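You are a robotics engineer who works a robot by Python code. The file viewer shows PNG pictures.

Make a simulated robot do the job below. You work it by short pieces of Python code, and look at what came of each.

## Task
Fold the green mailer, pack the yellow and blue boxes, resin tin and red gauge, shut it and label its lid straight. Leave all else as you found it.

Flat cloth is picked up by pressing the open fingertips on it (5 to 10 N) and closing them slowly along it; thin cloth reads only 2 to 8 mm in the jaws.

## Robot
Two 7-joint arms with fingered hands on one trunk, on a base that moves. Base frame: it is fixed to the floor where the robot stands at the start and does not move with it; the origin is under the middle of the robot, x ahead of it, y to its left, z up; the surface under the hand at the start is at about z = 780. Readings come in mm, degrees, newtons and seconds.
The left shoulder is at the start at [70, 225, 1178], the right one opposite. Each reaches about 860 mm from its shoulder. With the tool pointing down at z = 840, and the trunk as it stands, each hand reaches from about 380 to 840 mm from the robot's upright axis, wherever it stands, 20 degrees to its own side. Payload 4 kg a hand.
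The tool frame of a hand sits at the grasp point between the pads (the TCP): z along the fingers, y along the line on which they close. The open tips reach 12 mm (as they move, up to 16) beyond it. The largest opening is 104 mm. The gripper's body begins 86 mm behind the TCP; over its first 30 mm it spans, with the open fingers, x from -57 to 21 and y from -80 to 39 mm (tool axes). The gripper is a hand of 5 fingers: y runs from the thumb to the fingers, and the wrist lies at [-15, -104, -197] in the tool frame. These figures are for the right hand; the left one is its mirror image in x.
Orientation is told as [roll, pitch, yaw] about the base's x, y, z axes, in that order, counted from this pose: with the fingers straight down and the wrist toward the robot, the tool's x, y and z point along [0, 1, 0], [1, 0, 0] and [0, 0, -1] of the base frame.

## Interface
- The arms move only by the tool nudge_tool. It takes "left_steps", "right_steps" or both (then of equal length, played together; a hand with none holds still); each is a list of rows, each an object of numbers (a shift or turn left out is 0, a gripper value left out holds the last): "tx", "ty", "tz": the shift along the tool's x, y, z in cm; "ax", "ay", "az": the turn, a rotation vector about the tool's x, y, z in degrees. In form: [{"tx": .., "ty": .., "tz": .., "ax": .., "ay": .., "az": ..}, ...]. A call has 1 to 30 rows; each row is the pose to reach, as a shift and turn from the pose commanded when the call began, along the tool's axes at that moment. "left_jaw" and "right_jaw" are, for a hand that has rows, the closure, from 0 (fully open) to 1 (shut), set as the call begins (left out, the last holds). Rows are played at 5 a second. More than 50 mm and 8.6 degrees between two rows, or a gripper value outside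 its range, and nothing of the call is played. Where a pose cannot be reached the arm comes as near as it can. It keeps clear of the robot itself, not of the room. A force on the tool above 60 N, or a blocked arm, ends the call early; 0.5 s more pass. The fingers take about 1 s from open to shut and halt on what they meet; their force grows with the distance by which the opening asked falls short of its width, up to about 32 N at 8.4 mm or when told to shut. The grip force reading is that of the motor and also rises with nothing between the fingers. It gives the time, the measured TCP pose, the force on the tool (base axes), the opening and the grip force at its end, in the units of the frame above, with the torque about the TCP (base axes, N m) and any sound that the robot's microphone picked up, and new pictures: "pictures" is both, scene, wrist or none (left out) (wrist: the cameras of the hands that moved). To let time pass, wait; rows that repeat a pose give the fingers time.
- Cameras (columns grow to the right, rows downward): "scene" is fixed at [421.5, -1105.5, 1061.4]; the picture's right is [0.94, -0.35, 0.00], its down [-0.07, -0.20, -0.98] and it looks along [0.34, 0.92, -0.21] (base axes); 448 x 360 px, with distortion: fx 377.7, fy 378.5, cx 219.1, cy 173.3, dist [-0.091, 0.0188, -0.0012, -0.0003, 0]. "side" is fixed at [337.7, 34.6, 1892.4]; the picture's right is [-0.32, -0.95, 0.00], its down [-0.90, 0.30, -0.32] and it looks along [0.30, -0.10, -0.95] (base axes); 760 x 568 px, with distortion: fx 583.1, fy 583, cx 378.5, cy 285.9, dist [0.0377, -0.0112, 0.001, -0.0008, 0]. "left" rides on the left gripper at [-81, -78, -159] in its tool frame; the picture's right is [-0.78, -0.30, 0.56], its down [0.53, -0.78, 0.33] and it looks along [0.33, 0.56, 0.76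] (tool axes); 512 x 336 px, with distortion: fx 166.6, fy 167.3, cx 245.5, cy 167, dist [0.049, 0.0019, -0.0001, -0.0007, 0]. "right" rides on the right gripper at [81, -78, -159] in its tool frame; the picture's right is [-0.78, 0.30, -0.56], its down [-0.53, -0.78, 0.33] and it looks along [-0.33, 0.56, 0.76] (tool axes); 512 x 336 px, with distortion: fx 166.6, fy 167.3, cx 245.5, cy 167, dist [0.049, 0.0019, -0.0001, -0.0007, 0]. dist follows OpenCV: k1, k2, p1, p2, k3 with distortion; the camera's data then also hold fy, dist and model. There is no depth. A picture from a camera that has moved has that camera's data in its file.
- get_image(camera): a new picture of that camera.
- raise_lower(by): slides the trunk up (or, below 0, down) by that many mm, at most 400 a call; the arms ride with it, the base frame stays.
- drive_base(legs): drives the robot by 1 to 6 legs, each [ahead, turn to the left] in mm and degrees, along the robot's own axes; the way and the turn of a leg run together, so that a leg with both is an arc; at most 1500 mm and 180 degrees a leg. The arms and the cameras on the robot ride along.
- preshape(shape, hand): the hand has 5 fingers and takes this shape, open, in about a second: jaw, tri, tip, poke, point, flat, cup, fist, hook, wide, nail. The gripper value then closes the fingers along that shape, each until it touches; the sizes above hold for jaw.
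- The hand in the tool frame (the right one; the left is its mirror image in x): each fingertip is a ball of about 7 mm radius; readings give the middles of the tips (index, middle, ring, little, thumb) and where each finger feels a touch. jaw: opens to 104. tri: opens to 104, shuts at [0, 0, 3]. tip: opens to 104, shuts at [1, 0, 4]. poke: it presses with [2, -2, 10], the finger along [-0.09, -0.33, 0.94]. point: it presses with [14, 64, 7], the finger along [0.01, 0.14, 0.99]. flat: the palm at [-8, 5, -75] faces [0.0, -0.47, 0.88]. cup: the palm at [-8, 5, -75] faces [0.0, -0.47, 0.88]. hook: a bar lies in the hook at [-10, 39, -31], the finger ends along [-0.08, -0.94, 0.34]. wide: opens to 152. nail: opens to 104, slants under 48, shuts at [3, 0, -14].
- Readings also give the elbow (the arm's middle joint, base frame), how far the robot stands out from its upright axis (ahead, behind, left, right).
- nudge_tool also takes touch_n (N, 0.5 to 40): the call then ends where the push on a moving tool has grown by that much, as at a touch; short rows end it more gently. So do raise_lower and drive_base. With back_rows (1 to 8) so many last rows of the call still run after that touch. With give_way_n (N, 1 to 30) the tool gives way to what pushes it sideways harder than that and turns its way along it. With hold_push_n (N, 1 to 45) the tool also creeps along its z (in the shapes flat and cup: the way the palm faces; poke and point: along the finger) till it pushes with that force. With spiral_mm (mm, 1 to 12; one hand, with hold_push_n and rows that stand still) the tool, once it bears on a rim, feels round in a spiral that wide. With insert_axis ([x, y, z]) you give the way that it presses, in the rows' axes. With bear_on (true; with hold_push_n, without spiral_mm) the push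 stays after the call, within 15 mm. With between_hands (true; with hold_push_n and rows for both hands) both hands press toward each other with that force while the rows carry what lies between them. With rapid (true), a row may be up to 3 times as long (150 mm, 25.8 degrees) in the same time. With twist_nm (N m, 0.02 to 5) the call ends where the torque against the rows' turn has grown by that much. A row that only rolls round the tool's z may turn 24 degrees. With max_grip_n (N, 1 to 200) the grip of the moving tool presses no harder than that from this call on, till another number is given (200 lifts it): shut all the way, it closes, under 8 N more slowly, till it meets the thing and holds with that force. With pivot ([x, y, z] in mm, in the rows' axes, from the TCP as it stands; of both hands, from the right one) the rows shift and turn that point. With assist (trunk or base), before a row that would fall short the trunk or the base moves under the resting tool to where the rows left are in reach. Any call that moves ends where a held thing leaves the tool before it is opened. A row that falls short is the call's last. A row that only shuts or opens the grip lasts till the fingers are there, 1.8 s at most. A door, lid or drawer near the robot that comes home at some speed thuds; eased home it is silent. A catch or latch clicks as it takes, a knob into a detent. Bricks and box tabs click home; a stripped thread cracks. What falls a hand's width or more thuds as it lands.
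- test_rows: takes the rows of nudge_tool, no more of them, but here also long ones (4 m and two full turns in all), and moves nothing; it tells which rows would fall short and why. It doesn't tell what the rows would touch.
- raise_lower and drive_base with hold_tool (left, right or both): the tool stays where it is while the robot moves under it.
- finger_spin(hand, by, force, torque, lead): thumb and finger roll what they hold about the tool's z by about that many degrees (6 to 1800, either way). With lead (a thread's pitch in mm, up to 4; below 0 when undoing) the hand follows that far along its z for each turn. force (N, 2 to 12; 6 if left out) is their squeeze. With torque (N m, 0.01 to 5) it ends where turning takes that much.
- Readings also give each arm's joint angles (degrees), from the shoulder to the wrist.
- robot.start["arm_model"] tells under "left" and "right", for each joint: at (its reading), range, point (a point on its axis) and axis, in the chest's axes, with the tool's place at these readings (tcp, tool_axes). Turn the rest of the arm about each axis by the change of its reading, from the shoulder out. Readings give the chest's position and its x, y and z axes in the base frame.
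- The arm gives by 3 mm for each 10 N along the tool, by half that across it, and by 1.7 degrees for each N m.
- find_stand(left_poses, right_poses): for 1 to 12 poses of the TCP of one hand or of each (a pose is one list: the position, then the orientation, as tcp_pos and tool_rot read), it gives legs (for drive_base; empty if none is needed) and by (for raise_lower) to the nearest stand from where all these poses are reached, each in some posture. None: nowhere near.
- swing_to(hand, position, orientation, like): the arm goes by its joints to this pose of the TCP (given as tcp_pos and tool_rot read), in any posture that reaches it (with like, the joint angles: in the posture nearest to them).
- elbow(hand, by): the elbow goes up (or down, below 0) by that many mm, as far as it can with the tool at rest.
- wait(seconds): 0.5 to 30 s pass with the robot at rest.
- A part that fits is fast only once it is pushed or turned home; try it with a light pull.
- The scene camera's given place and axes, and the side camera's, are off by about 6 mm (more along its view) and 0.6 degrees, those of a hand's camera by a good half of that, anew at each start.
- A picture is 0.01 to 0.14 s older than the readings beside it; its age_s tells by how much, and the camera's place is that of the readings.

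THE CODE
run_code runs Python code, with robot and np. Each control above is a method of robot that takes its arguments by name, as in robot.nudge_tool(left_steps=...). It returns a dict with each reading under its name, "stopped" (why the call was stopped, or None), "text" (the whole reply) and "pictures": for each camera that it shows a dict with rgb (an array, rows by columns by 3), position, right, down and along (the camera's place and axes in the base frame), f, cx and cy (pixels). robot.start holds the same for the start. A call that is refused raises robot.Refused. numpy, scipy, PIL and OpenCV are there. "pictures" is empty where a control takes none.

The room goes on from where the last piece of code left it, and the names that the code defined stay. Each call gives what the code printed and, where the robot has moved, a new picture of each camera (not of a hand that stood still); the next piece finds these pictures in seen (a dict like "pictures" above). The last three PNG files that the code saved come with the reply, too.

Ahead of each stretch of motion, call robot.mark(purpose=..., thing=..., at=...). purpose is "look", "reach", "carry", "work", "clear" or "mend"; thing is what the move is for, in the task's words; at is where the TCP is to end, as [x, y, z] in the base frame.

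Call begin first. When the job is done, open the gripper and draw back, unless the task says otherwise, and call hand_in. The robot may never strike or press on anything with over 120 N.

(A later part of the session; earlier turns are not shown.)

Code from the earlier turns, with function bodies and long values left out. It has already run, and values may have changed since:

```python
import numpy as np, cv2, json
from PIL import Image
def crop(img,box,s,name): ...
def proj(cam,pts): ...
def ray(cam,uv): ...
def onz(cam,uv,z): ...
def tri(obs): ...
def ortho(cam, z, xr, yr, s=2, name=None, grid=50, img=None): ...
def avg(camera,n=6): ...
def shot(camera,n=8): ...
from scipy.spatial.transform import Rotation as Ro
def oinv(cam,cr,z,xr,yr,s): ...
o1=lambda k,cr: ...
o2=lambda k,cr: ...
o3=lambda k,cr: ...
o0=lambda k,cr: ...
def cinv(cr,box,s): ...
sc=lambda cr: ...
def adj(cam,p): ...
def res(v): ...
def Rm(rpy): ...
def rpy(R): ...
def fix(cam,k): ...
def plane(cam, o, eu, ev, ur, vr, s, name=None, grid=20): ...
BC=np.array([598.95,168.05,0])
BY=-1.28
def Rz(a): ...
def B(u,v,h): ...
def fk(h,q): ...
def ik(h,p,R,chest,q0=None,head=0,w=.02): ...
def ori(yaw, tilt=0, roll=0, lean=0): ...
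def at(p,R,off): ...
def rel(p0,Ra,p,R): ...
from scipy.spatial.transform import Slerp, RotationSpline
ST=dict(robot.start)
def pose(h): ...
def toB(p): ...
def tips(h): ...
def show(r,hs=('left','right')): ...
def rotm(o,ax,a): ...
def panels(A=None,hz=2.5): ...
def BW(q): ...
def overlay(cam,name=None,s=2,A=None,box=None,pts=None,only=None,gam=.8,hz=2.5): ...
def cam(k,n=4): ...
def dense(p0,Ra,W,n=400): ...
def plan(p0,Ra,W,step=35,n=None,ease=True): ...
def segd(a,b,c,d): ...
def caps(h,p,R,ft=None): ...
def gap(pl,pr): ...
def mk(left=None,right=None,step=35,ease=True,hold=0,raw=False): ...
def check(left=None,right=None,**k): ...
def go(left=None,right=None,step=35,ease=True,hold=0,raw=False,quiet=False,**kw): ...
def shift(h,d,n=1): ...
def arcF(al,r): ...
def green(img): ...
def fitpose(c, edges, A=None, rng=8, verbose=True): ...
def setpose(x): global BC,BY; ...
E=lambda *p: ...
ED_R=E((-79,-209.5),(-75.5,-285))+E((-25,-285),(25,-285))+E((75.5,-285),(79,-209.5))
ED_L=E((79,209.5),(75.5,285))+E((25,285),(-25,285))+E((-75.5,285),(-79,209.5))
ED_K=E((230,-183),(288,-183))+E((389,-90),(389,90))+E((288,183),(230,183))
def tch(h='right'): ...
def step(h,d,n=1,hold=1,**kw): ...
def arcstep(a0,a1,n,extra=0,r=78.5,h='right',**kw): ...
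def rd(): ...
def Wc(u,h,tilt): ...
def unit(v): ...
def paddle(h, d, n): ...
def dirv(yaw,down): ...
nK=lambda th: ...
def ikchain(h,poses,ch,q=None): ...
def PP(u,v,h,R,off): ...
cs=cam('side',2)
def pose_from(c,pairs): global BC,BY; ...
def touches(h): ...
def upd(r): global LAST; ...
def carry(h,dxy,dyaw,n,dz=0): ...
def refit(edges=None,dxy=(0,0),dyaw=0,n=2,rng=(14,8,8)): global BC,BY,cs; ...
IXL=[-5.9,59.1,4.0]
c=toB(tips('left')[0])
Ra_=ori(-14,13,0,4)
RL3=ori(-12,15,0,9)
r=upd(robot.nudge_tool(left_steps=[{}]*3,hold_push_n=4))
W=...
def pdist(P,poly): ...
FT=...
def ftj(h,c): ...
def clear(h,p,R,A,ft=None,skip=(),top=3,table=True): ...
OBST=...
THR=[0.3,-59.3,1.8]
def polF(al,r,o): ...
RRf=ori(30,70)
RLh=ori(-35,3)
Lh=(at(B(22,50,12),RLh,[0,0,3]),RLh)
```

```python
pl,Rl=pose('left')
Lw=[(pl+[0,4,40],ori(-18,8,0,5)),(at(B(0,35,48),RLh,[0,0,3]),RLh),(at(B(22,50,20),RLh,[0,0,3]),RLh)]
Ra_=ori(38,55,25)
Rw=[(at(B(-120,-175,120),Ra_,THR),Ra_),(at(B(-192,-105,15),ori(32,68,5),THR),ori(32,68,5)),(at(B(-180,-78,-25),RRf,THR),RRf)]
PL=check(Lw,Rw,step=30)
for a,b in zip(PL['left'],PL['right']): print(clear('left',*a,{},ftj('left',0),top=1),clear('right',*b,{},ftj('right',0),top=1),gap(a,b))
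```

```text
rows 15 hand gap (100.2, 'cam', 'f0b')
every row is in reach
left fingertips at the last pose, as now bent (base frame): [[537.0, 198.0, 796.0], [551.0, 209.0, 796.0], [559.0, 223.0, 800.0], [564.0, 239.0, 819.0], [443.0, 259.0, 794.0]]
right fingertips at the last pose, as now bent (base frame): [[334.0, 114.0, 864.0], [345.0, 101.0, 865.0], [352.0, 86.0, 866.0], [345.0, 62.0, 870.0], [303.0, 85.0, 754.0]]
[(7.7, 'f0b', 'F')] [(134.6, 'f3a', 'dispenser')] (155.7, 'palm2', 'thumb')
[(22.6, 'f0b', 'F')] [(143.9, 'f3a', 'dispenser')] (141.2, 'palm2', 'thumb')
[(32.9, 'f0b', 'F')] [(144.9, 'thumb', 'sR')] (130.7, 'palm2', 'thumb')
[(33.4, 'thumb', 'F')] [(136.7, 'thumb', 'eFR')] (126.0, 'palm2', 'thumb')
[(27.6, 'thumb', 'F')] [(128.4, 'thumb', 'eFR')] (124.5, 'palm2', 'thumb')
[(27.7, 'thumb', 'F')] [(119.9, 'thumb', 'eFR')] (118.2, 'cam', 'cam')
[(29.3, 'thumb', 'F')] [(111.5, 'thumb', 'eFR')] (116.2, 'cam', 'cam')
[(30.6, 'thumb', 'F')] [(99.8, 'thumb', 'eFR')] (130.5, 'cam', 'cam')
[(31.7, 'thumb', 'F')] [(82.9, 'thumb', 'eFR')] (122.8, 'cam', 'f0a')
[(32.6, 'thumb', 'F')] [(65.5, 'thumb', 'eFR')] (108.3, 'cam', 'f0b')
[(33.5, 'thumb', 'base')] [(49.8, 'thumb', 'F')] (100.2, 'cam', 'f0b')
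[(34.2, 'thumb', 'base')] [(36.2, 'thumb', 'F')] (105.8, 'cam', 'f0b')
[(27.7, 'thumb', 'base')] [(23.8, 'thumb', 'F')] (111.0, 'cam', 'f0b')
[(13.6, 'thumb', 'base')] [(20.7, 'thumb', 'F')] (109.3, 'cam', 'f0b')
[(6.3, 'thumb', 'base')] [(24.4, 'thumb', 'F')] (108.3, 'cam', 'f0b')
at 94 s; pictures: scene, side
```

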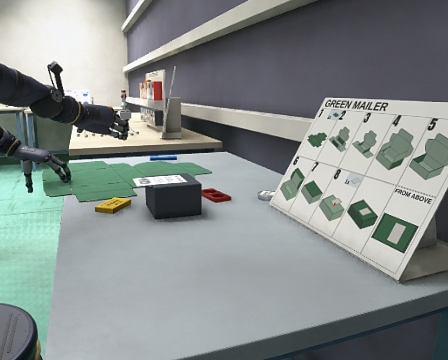

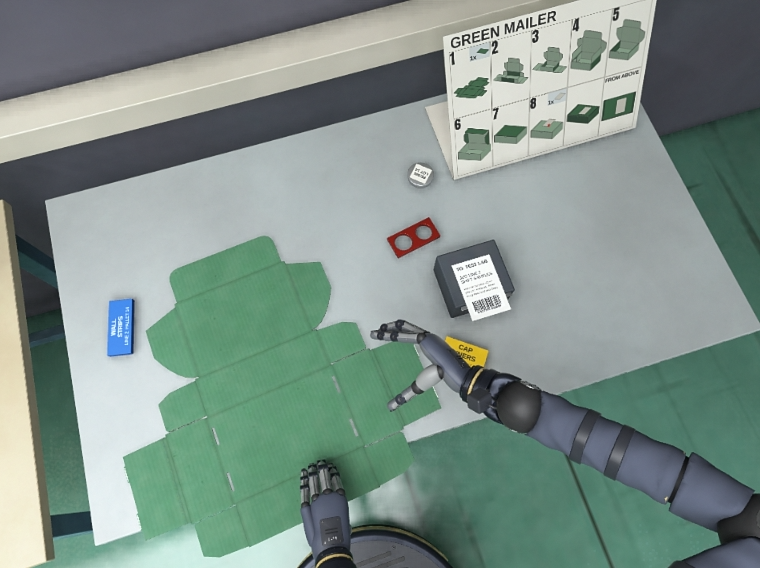

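```python
PL['left'][0]=(pl+[-4,1,26],PL['left'][0][1]);PL['left'][1]=(pl+[-2,3,42],PL['left'][1][1])
robot.mark(purpose='reach',thing='green mailer front wall',at=list(Rw[-1][0]))
go(PL['left'],PL['right'],raw=True,left_jaw=0.88,right_jaw=0)
robot.mark(purpose='work',thing='green mailer',at=list(at(B(22,50,10),RLh,[0,0,3])))
r=upd(robot.nudge_tool(left_steps=[{}]*3,hold_push_n=9));show(r,('left',));print(touches('left'),ST['left_fingertips'])
refit(rng=(14,8,8))
overlay(cam('right',3),'a.png',2.5,pts=tips('right'))
```

```text
t 97.8 stopped: None
  > left joints allow a turn about the tool's z of: [190.0, -70.0]
  > right joints allow a turn about the tool's z of: [50.0, -170.0]
  left tcpB [22.5 48.  18.7] rot [0.0, -2.3, -30.3] F [-0.4, 0.0, -0.1] w 12.1 g 0.1 q [24, 19, -37, 106, 22, -73, 13] elb [183, 495, 895]
     indexB [29.1 35.5 14.9] thumbB [11.3 55.8 15.2]
  right tcpB [-165.5  -68.2   31.3] rot [0.4, -70.1, 34.2] F [-0.5, -0.3, -0.8] w 102.8 g 0.0 q [-36, 9, -10, 108, -30, 43, 31] elb [-133, -104, 904]
     indexB [-148.8  -52.2   83.6] thumbB [-181.4  -77.1  -26.8]
t 98.9 stopped: None
  > left_touch: [-, -, -, -, [-3.2, -17.8, 12.5]]
  > left joints allow a turn about the tool's z of: [190.0, -70.0]
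  left tcpB [21.6 48.5 14.9] rot [0.0, -2.4, -30.3] F [-1.5, 1.5, 11.7] w 13.4 g 0.1 q [23, 19, -38, 105, 22, -72, 13] elb [185, 491, 893]
     indexB [28.3 36.  11.1] thumbB [ 9.4 56.8 10.7]
[(4, [5.6, 55.8, 1.7])] [[-6.4, 12.5, 4.3], [11.1, 13.6, 4.1], [27.1, 13.7, -0.3], [42.4, 15.7, -11.6], [-0.3, -14.9, 3.6]]
du,dv [-0.52  0.37] dyaw -0.12 n 73 rms 0.43
du,dv [-0.02  0.03] dyaw -0.0 n 73 rms 0.41
pose [469.4 179.7   0. ] 3.82 table edge u -70.4 -87.7
at 99 s; pictures: scene, right, left, side, a.png
```

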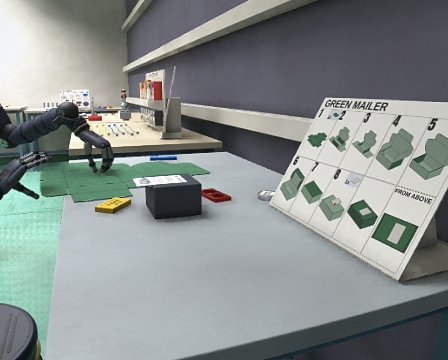

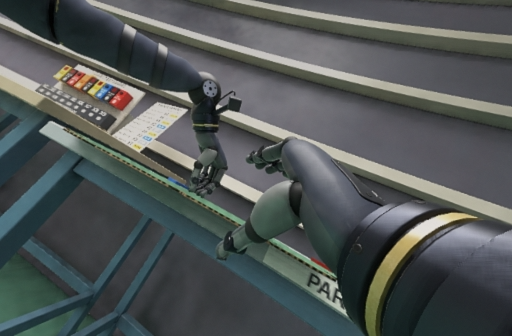

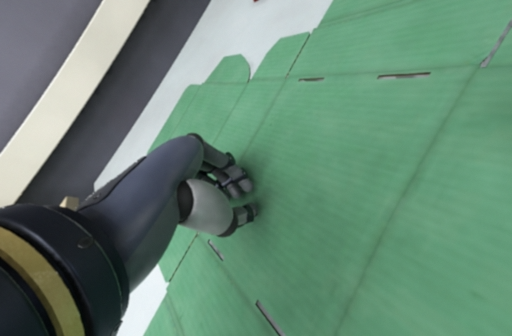

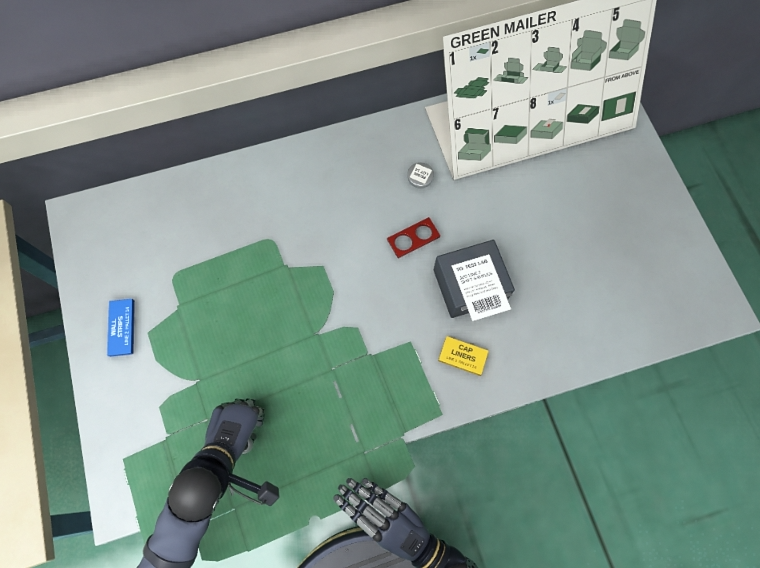

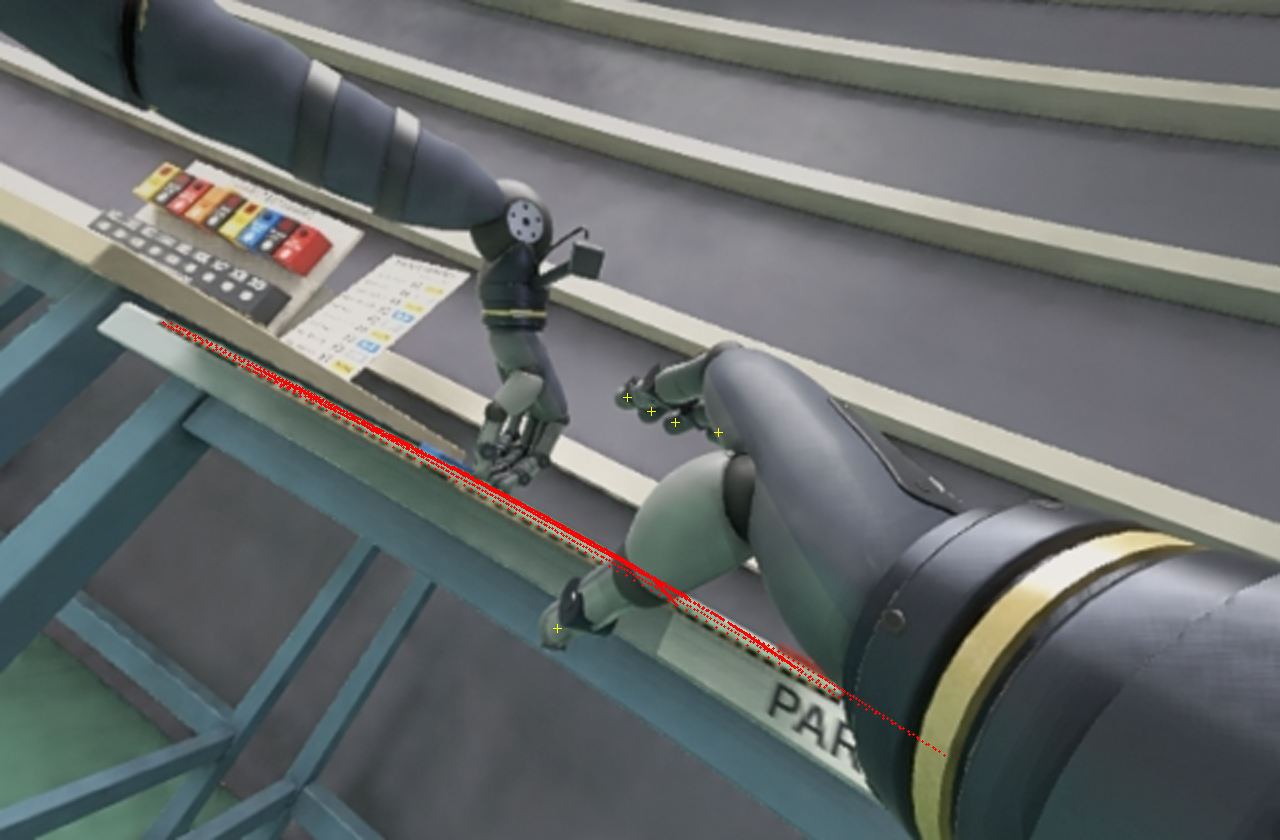

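```python
RRf=ori(31,70)
W=[(at(B(-158,-73,-27),RRf,THR),RRf)]
for al in (-14,0,15,30,45,60,75,90,102,113,122):
    u,h=polF(al,61,9);W.append((at(B(u,-72,h),RRf,THR),RRf))
print(clear('left',*pose('left'),dict(F=125),skip=['base'],table=False))
robot.mark(purpose='work',thing='green mailer front wall',at=list(W[-1][0]))
go(right=W,raw=True,hold=2);print(touches('right'),touches('left'),ST['left_force'],LAST.get('right_mean force'))
cs=cam('side',2);fitpose(cs,ED_R+ED_L+ED_K)
overlay(cam('right',3),'a.png',2.5,A=dict(F=124),only=['F','eFL','eFR'])
overlay(cam('scene',2),'b.png',6,A=dict(F=124),only=['F','eFL','eFR','base'],box=(0,110,200,230))
```

```text
[(11.2, 'thumb0', 'F'), (17.2, 'thumb', 'F'), (20.1, 'f2b', 'K')]
t 102.2 stopped: None
  > left_touch: [-, -, -, -, [-4.1, -19.3, 12.3]]
  > right_touch: [-, -, -, -, [-1.1, -53.3, 8.2]]
  > right joints allow a turn about the tool's z of: [40.0, -260.0]
  right tcpB [-41.  -61.6 117. ] rot [-0.4, -69.9, 35.6] F [-2.3, -1.8, 1.7] w 98.2 g 0.0 q [-16, 19, -20, 115, -23, 17, 36] elb [-20, -154, 872]
     indexB [-24.7 -44.8 169.2] thumbB [-55.7 -68.9  63.2]
[(4, [-49.4, -68.2, 64.1])] [(4, [13.3, 53.3, 2.7])] [2.0, -0.6, 8.9] [-3.25, -1.39, 1.46]
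du,dv [65.91 -1.29] dyaw 13.17 n 10 rms 0.39
at 103 s; pictures: scene, right, side, a.png, b.png
```

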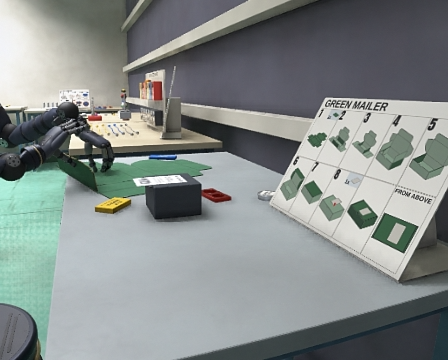

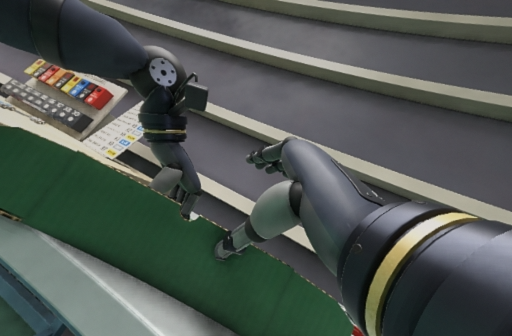

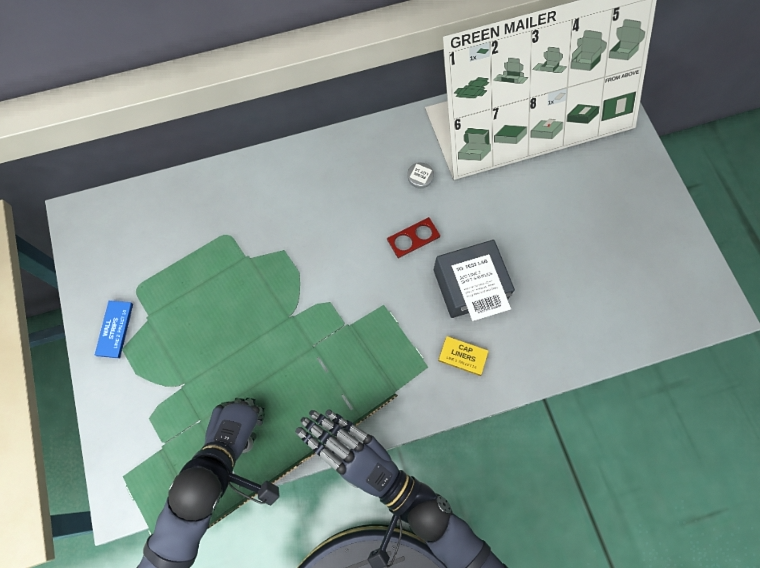

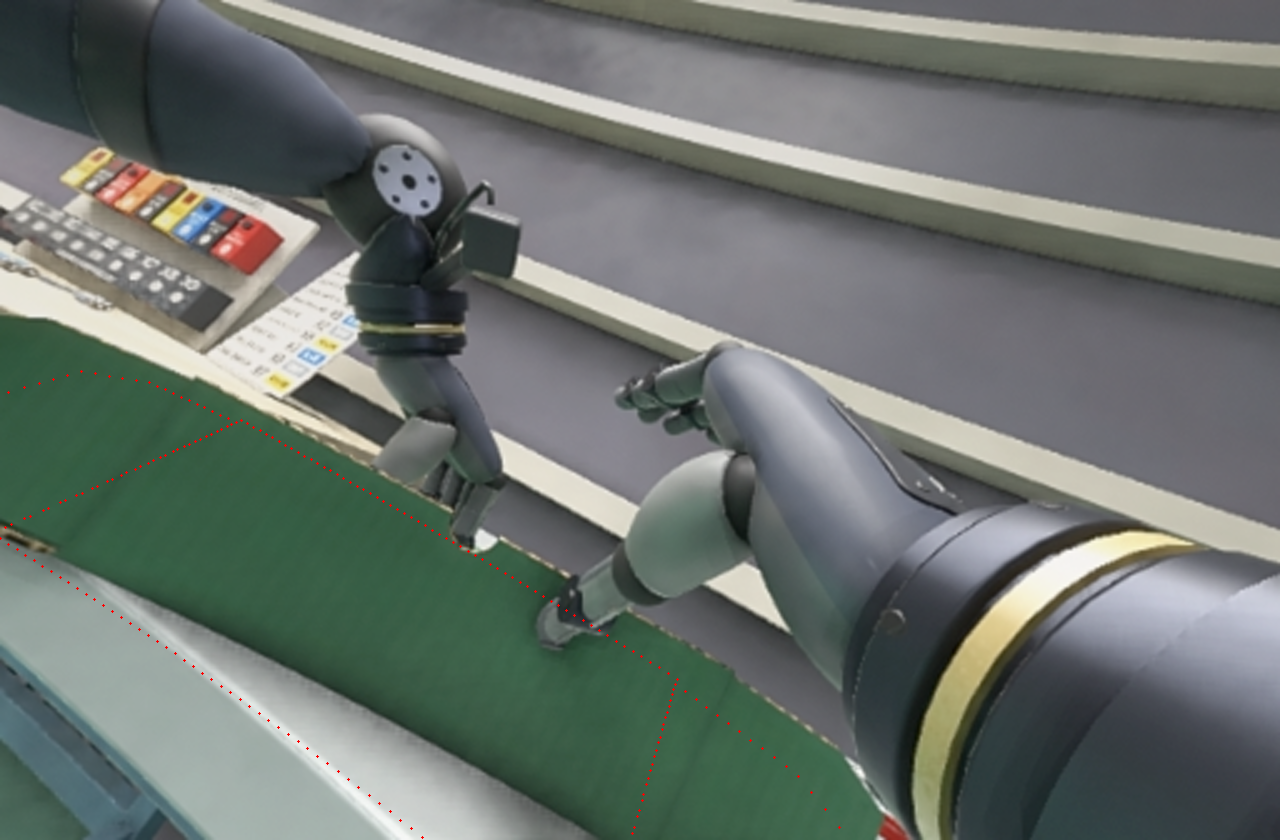

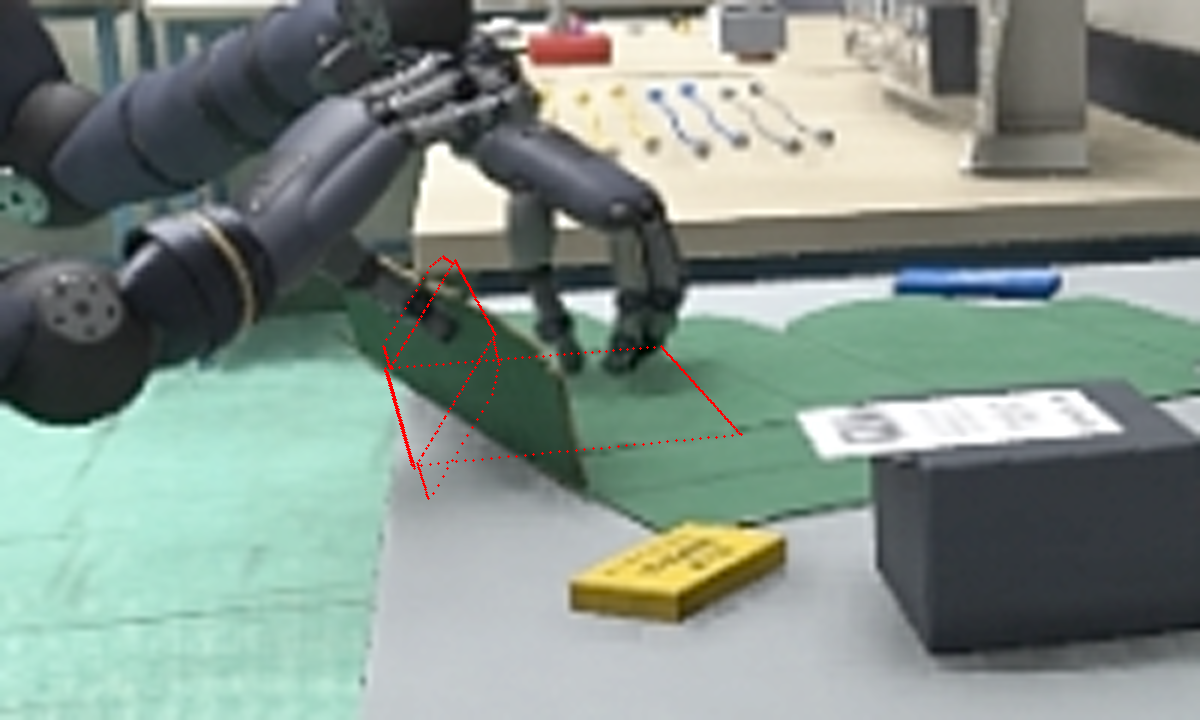

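```python
pose_from(cs,[((75.5,285,2.5),(123,477)),((75.5,-285,2.5),(386,305)),((288,-183,2.5),(285,250)),((-75.5,-285,2.5),(427,367))])
ED_R2=ED_R+E((311,-115),(288,-183))[0:0]
refit(edges=ED_R+ED_K[:2]+E((75.5,285),(79,209.5))[0:0]+E((79,209.5),(75.5,285)),rng=(8,8,8))
overlay(cs,'a.png',2.4,box=(60,190,560,568),A=dict(F=85))
overlay(cam('scene',2),'b.png',6,A=dict(F=85),only=['F','eFL','eFR','base'],box=(0,110,200,230))
print(touches('right'),touches('left'))
```

```text
pose [499.2 178.5   0. ] 15.71 res 3.1
du,dv [1.77 0.87] dyaw 0.12 n 54 rms 0.21
du,dv [0.19 0.02] dyaw 0.01 n 54 rms 0.22
du,dv [0.01 0.  ] dyaw -0.0 n 54 rms 0.22
pose [500.8 179.9   0. ] 15.84 table edge u -79.7 -138.2
[(4, [-92.8, -48.0, 64.1])] [(4, [-6.2, 57.7, 2.7])]
at 103 s; pictures: a.png, b.png
```

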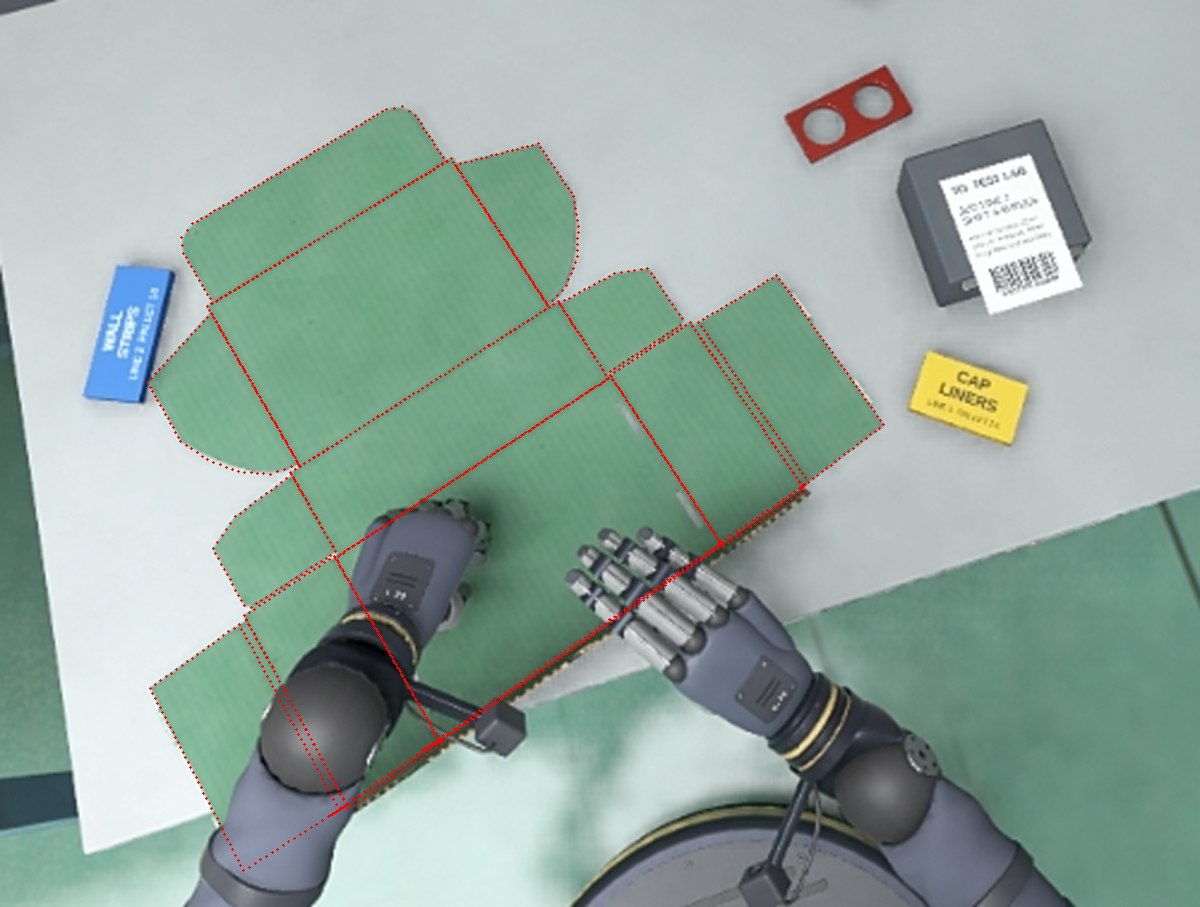

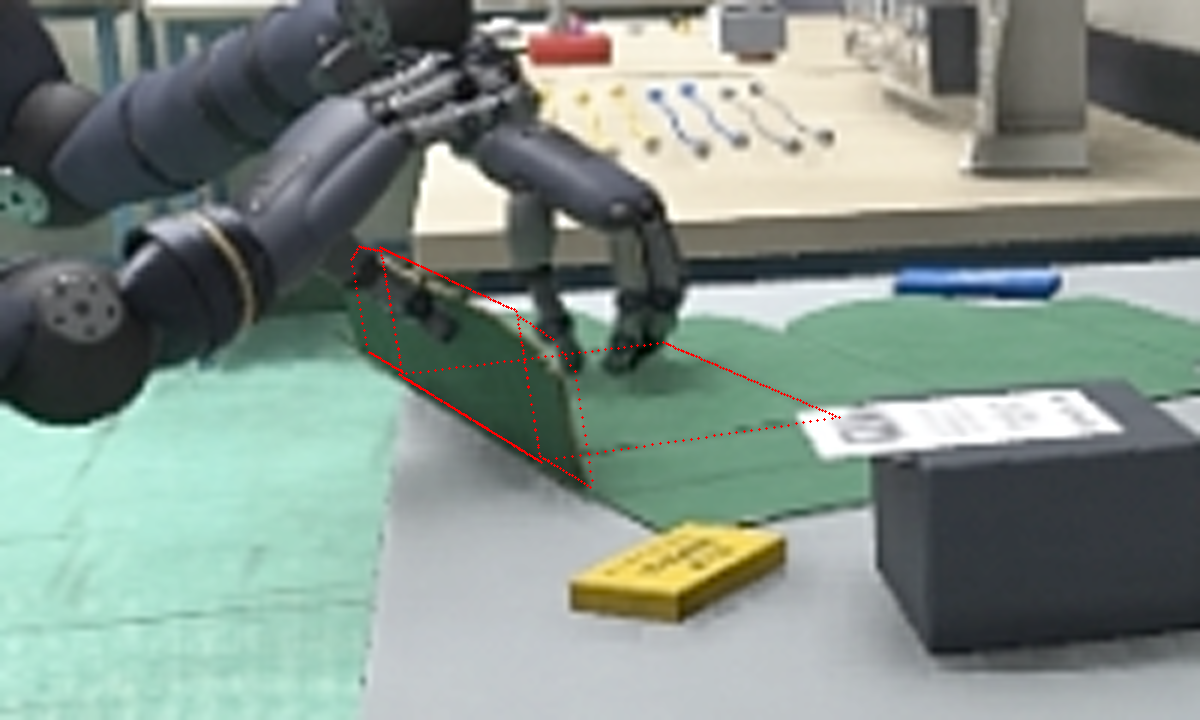

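```python
for a in (110,115,120,125,130): print(a,clear('left',*pose('left'),dict(F=a),skip=['base'],table=False,top=2))
p,R=pose('left');print(toB(p),[toB(t).round(1) for t in tips('left')]);print(toB(tips('right')[4]))
c=cam('scene',3);c['rgb']=(255*(c['rgb']/255.)**.6).astype(np.uint8)
plane(c,p,R[:,1],-R[:,2],(-110,80),(-20,140),5,'c.png',grid=10)
overlay(cam('left',4),'a.png',2.5,A=dict(F=80),only=['F','eFL','eFR','base'])
```

```text
110 [(15.7, 'thumb0', 'F'), (22.0, 'thumb', 'F')]
115 [(9.2, 'thumb0', 'F'), (15.3, 'thumb', 'F')]
120 [(2.8, 'thumb0', 'F'), (8.8, 'thumb', 'F')]
125 [(-3.3, 'thumb0', 'F'), (2.7, 'thumb', 'F')]
130 [(-7.7, 'thumb0', 'F'), (-1.7, 'thumb', 'F')]
[ 9.78354742 47.1005676  15.9       ] [array([14. , 33.5, 12.2]), array([27.3, 44.9, 12.4]), array([38.8, 56.1, 16.8]), array([50.8, 65.7, 28.1]), array([-0.7, 57.5, 11.6])]
[-99.13472314 -47.4784385   63.2478946 ]
at 103 s; pictures: c.png, a.png
```

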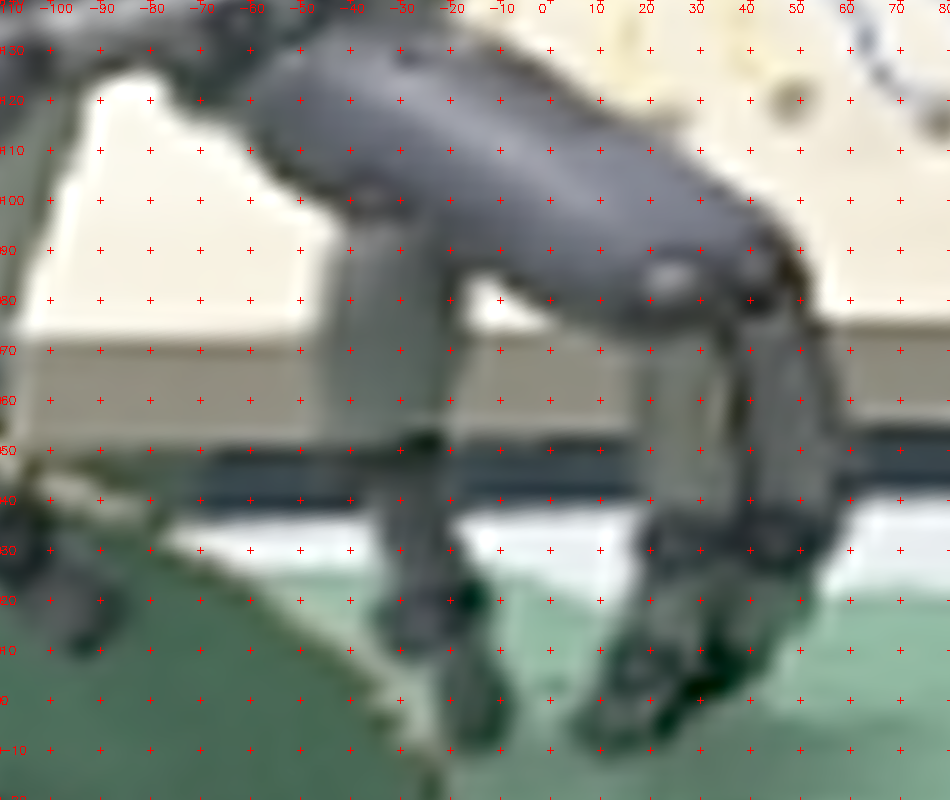

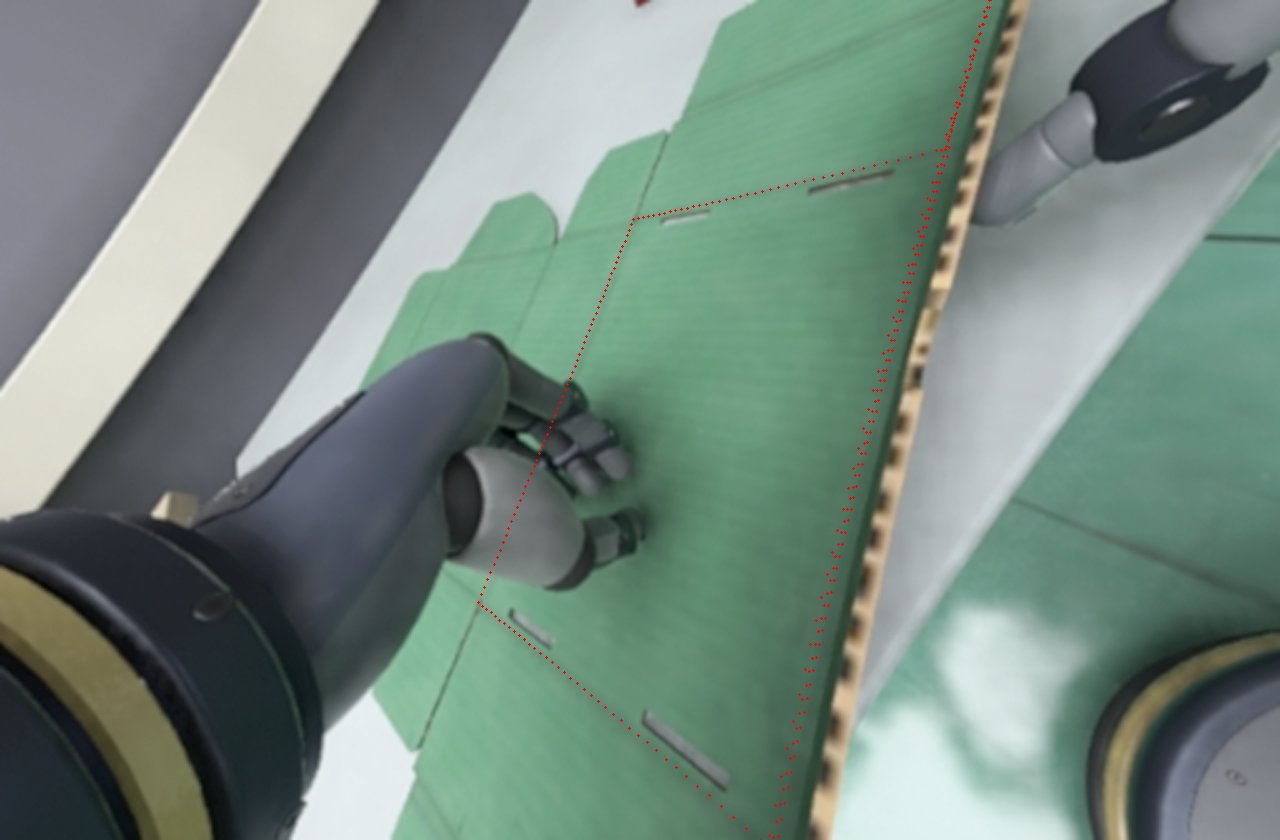

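```python
ED_2=ED_R+ED_K[:2]+E((79,209.5),(75.5,285))
robot.mark(purpose='work',thing='green mailer front wall',at=list(pose('right')[0]+[45,12,-5]))
r=upd(robot.nudge_tool(left_steps=[{}]*3,hold_push_n=24));show(r,('left',));print(touches('left'))
p,RRf=pose('right')
def WF(als,v=-47,r=62): return [(at(B(polF(al,r,9)[0],v,polF(al,r,9)[1]),RRf,THR),RRf) for al in als]
print([gap(pose('left'),w) for w in WF((100,125))])
go(right=WF((88,96,104)),raw=True,hold=1);print(touches('right'),touches('left'),ST['left_force'])
refit(edges=ED_2,rng=(8,8))
```

```text
t 103.4 stopped: None
  > left_touch: [-, -, -, -, [-2.9, -18.1, 12.2]]
  > right_touch: [-, -, -, -, [-2.0, -57.4, 6.4]]
  > left joints allow a turn about the tool's z of: [190.0, -70.0]
  left tcpB [ 9.5 46.8 14.8] rot [0.1, -2.7, -30.4] F [-1.7, 1.4, 22.6] w 14.3 g 0.1 q [23, 19, -38, 105, 22, -72, 13] elb [185, 495, 894]
     indexB [13.6 33.2 11.1] thumbB [-0.9 57.2 10.5]
[(4, [-4.7, 57.4, 1.8])]
[(63.8, 'cam', 'f0a'), (69.4, 'palm2', 'f0b')]
t 104.6 stopped: None
  > left_touch: [-, -, -, -, [-3.1, -17.6, 12.1]]
  > right_touch: [-, -, -, -, [-1.7, -60.9, 7.0]]
  > right joints allow a turn about the tool's z of: [40.0, -260.0]
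  right tcpB [-57.4 -40.9 119. ] rot [-0.3, -69.6, 35.3] F [-4.4, -0.7, -1.1] w 102.2 g 0.1 q [-10, 18, -22, 111, -22, 15, 36] elb [8, -148, 863]
     indexB [-37.7 -27.9 171.1] thumbB [-76.1 -47.7  61. ]
[(4, [-70.7, -47.4, 59.5])] [(4, [-4.4, 57.2, 2.2])] [-1.4, 2.6, 23.3]
du,dv [-0.05  0.04] dyaw -0.0 n 54 rms 0.2
du,dv [-0.  0.] dyaw 0.0 n 54 rms 0.2
pose [500.8 179.9   0. ] 15.84 table edge u -79.6 -138.1
at 105 s; pictures: scene, right, side
```

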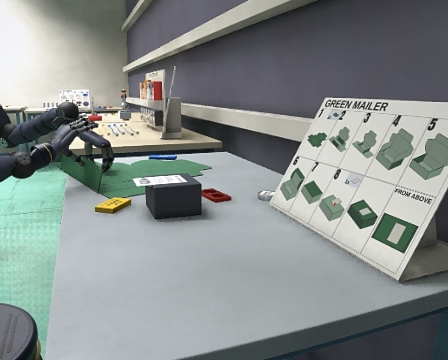

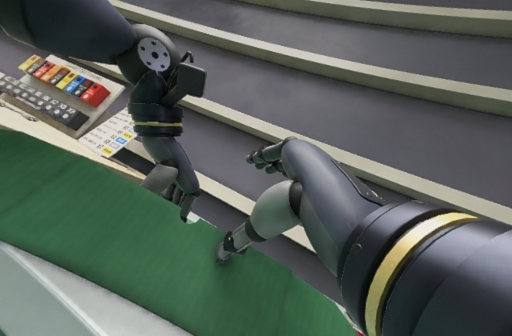

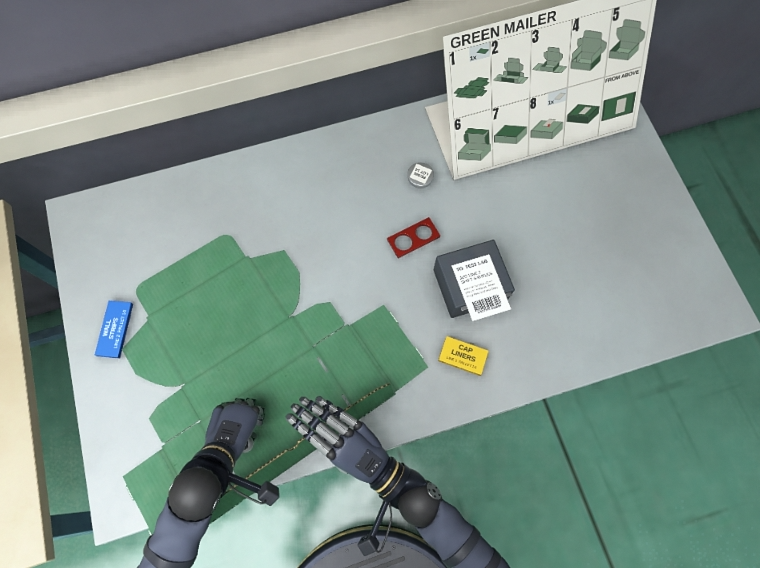

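```python
go(right=WF((112,120,127),r=63),raw=True,hold=2);print(touches('right'),touches('left'),ST['left_force'],LAST.get('right_mean force'))
c1=cam('left',3)
go(right=WF((112,96,80,64),r=62),raw=True,hold=1);print(touches('right'),LAST.get('right_mean force'))
c2=cam('left',3);refit(edges=ED_2,rng=(8,8))
def fan(c,key,vals,A={},name=None,s=2,box=None,edge=None):
    im=overlay(c,None,s,box=box,only=[])
    x0,y0=(box or (0,0))[:2]
    for a in vals:
        poly=panels({**A,**{k:a for k in ([key] if isinstance(key,str) else key)}},1.25)[edge[0]];W=BW(poly[[edge[1],edge[2]]]);q=W[0]+np.linspace(0,1,40)[:,None]*(W[1]-W[0])
        d=q-c['position'];ok=(d@c['along'])>.4*np.linalg.norm(d,axis=1)
        uv=((proj(c,q)-[x0,y0]+.5)*s-.5)[ok];ins=[u for u in uv if 15<u[0]<im.shape[1]-30 and 15<u[1]<im.shape[0]-5]
        for u in uv: cv2.circle(im,(int(u[0]),int(u[1])),1,(255,0,0),-1)
        if ins: u=ins[len(ins)//2];cv2.putText(im,str(a),(int(u[0]),int(u[1])),0,.45,(255,255,0),1)
    if name: Image.fromarray(im).save(name)
    return im
fan(c1,'F',range(100,141,10),name='a.png',edge=('F',2,3));fan(c2,'F',range(50,111,10),name='b.png',edge=('F',2,3))
```

```text
t 106.1 stopped: None
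  > left_touch: [-, -, -, -, [-4.6, -15.0, 12.3]]
  > right_touch: [-, -, -, -, [-6.1, -63.7, 7.8]]
  > right joints allow a turn about the tool's z of: [40.0, -260.0]
  right tcpB [-32.9 -42.4 113.4] rot [0.2, -70.0, 35.1] F [-3.6, -1.6, 3.0] w 97.0 g 0.1 q [-6, 16, -23, 106, -22, 16, 37] elb [29, -141, 858]
     indexB [-13.5 -29.6 165.7] thumbB [-49.7 -49.2  58.3]
[(4, [-44.5, -52.9, 50.9])] [(4, [-3.9, 53.8, 2.8])] [0.3, 1.5, 22.8] [-3.26, -2.0, 1.33]
t 108.3 stopped: None
  > left_touch: [-, -, -, -, [-4.6, -17.7, 12.7]]
  > right joints allow a turn about the tool's z of: [40.0, -260.0]
  right tcpB [-94.9 -40.5 104.2] rot [-1.1, -69.9, 36.2] F [-0.6, -0.2, -0.3] w 97.0 g 0.1 q [-18, 18, -20, 114, -22, 20, 33] elb [-33, -152, 875]
     indexB [-75.6 -27.3 156.4] thumbB [-114.1  -46.7   47.5]
[] None
du,dv [ 3.39 -2.21] dyaw 1.41 n 35 rms 0.31
du,dv [0.41 0.2 ] dyaw 0.14 n 54 rms 0.22
pose [505.  179.1   0. ] 17.39 table edge u -80.3 -143.9
at 108 s; pictures: scene, right, side, a.png, b.png
```

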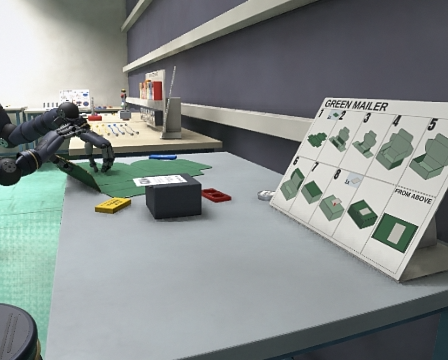

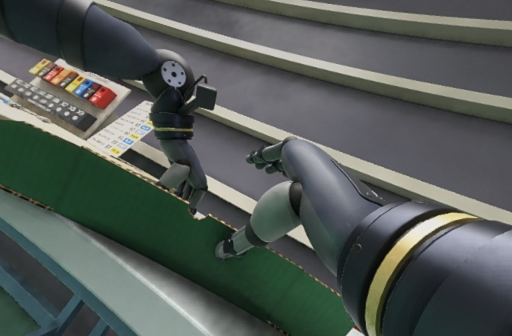

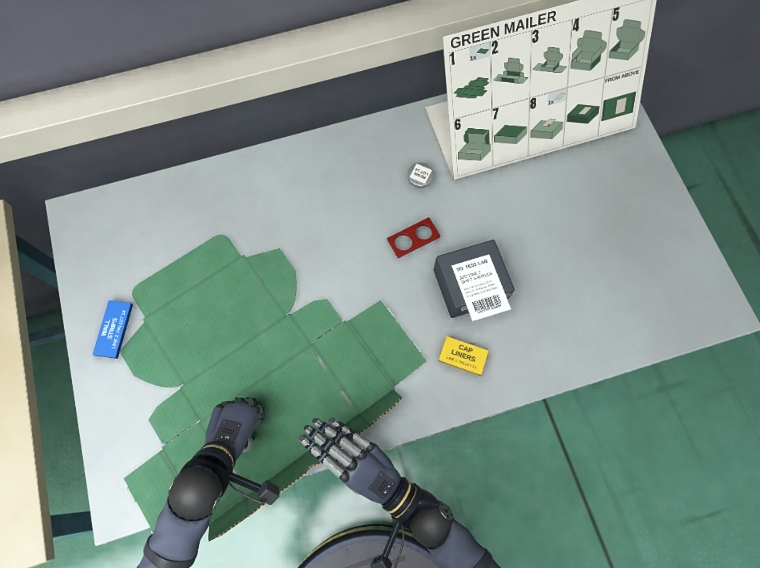

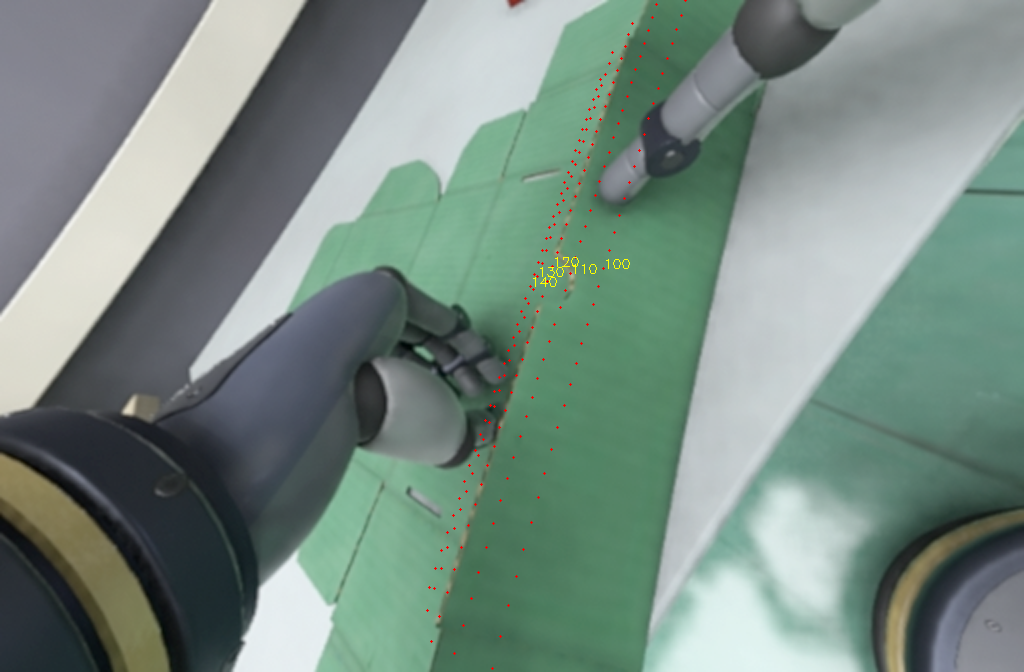

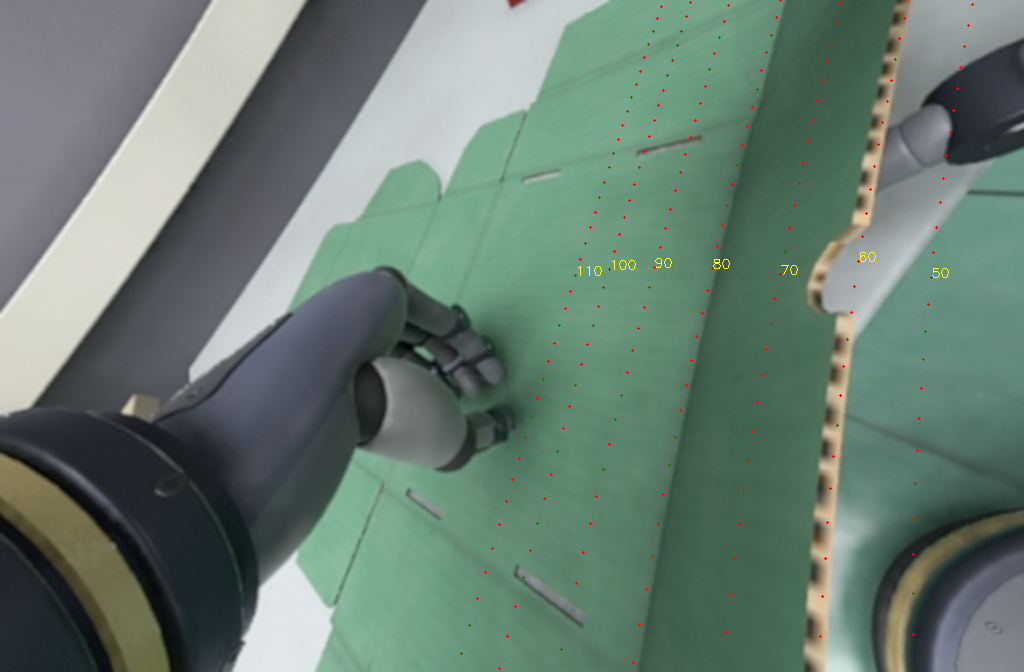

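```python
def flatR(d,n):
    d=unit(d);n=np.array(n,float);n=unit(n-d*(n@d))
    y=.882*d-.471*n;z=.471*d+.882*n
    return Rz(BY)@np.array([np.cross(y,z),y,z]).T
FLT=[-10,106,-22]
def frame(c,y):
    global BC,BY
    old=(BC.copy(),BY);BC=np.array([c[0],c[1],0.]);BY=y;return old
def padK(th,r,v,sig,psi,off=9,thh=None):
    # flat right hand behind the back wall's plane at angle th; middle fingertip at radius r
    n=nK(th);e=np.array([np.cos(np.radians(th)),0,np.sin(np.radians(th))]);q=np.array([81,v,1.25])+r*e-off*n
    n2=nK(th if thh is None else thh);e2=np.array([n2[2],0,-n2[0]])
    d0=np.array([0,1,0])*np.cos(np.radians(psi))+e2*np.sin(np.radians(psi));s=np.radians(sig)
    R=flatR(d0*np.cos(s)-n2*np.sin(s),n2);return (at(B(*q),R,FLT),R)
old=frame((471,200),-1.1)
ikchain('right',[('wait',padK(60,190,-230,25,25,thh=60)),('pre',padK(8,135,-200,35,20)),('in',padK(8,140,-115,33,20)),('30',padK(30,125,-85,15,15)),('60',padK(60,110,-70,3,10)),('90',padK(90,105,-70,-3,5)),('130',padK(130,95,-70,-12,0)),('160',padK(160,85,-70,-20,0))],np.array([-25,172,1178.]))
RLq=ori(-15,50)
ikchain('left',[('hold',(at(B(-48,-15,3),RLq,[-3,-18,12.3]),RLq))],np.array([-25,172,1178.]))
Wait=padK(60,190,-230,25,25,thh=60)
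frame(old[0],old[1])
RLp=ori(0,18);u,h=polF(63,50,0);Lp=(B(u,35,h),RLp)
pl,Rl=pose('left');pr,Rr=pose('right')
Lw=[(pl+[0,0,40],Rl),(B(-30,45,112),ori(-28,8)),(B(-112,36,108),ori(-4,17)),Lp]
Rw=[(pr+Rz(BY)@[-35,-35,10],Rr),(B(-150,-240,165),Ro.from_matrix(Slerp([0,1],Ro.from_matrix([Rr,Wait[1]]))(.35).as_matrix()).as_matrix()),Wait]
PL=check(Lw,Rw,step=38)
for a,b in zip(PL['left'],PL['right']): print(clear('left',*a,dict(F=60),ftj('left',0.45),top=1),clear('right',*b,dict(F=60),ftj('right',0),top=1),gap(a,b))
```

```text
wait [  68.   38. -119.   40.   48.   95.  171.] 0.2 elbow [ 292. -242. 1066.] wrist [ 532. -271.  871.]
pre [  87.   37. -146.   75.   87.   49.  171.] 92.7 elbow [ 314. -242. 1146.] wrist [ 479. -171.  893.]
in [  84.   30. -141.   73.   90.   47.  171.] 79.1 elbow [ 334. -207. 1133.] wrist [ 495. -103.  888.]
30 [  74.   23. -146.   51.   75.   82.  171.] 59.5 elbow [ 337. -172. 1078.] wrist [ 519. -136.  829.]
60 [  62.   12. -146.   13.   63.  110.  171.] 35.7 elbow [ 324. -110. 1010.] wrist [ 574. -147.  830.]
90 [  63.   13. -105.   11.    4.  114.  146.] 19.8 elbow [ 332. -109. 1024.] wrist [ 601. -142.  873.]
130 [  72.   31. -107.   51.  -19.   84.  116.] 0.0 elbow [ 323. -204. 1082.] wrist [ 579. -123.  927.]
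160 [  76.   40. -109.   75.  -37.   57.  105.] 0.0 elbow [ 299. -252. 1108.] wrist [ 523. -104.  952.]
hold [-25.  -7. -20. 111.  -4.  -2. -10.] 0.0 elbow [-77. 352. 874.] wrist [220. 263. 851.]
rows 21 hand gap (66.7, 'cam', 'f0b')
every row is in reach
left fingertips at the last pose, as now bent (base frame): [[407.0, 181.0, 811.0], [402.0, 198.0, 812.0], [397.0, 213.0, 816.0], [391.0, 227.0, 828.0], [381.0, 179.0, 804.0]]
right fingertips at the last pose, as now bent (base frame): [[608.0, -49.0, 979.0], [602.0, -39.0, 966.0], [596.0, -35.0, 951.0], [593.0, -43.0, 928.0], [509.0, -109.0, 994.0]]
[(9.2, 'thumb', 'base')] [(9.0, 'thumb', 'F')] (66.7, 'cam', 'f0b')
[(25.9, 'thumb', 'base')] [(25.6, 'thumb', 'F')] (93.7, 'cam', 'f0b')
[(42.1, 'thumb', 'base')] [(36.0, 'thumb', 'F')] (128.8, 'cam', 'f0b')
[(54.1, 'thumb', 'base')] [(48.6, 'thumb', 'F')] (159.7, 'cam', 'f0b')
[(66.0, 'thumb', 'base')] [(61.7, 'thumb', 'eFR')] (189.8, 'cam', 'f0b')
[(74.1, 'thumb', 'F')] [(74.5, 'thumb', 'eFR')] (216.1, 'cam', 'f0b')
[(70.5, 'thumb', 'F')] [(88.7, 'thumb', 'eFR')] (235.8, 'cam', 'f0b')
[(65.1, 'thumb', 'F')] [(98.4, 'thumb', 'eFR')] (246.2, 'cam', 'f0b')
[(58.2, 'thumb', 'F')] [(102.4, 'thumb', 'eFR')] (247.3, 'cam', 'f0b')
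[(49.1, 'thumb', 'F')] [(103.8, 'palm1', 'label')] (240.1, 'cam', 'thumb')
[(38.6, 'thumb', 'F')] [(93.6, 'palm1', 'label')] (230.0, 'cam', 'thumb')
[(28.8, 'thumb', 'F')] [(84.5, 'palm1', 'label')] (222.1, 'cam', 'thumb')
[(22.7, 'thumb', 'F')] [(76.5, 'palm1', 'label')] (216.8, 'cam', 'thumb')
[(22.1, 'thumb', 'F')] [(69.0, 'palm1', 'label')] (214.4, 'cam', 'thumb')
[(25.0, 'thumb', 'F')] [(62.1, 'palm1', 'label')] (214.3, 'cam', 'thumb')
[(27.6, 'thumb', 'F')] [(55.5, 'palm1', 'label')] (215.6, 'cam', 'thumb')
[(24.4, 'thumb', 'F')] [(44.8, 'cuff', 'label')] (216.5, 'cam', 'thumb')
[(15.7, 'thumb', 'F')] [(26.4, 'wrist', 'label')] (220.8, 'cam', 'thumb')
[(15.6, 'thumb', 'F')] [(7.6, 'wrist', 'label')] (228.3, 'cam', 'thumb')
[(18.8, 'thumb', 'F')] [(-10.8, 'wrist', 'label')] (237.6, 'cam', 'thumb')
[(20.0, 'thumb', 'F')] [(-19.7, 'wrist', 'label')] (242.7, 'cam', 'thumb')
at 110 s; pictures: scene, side
```

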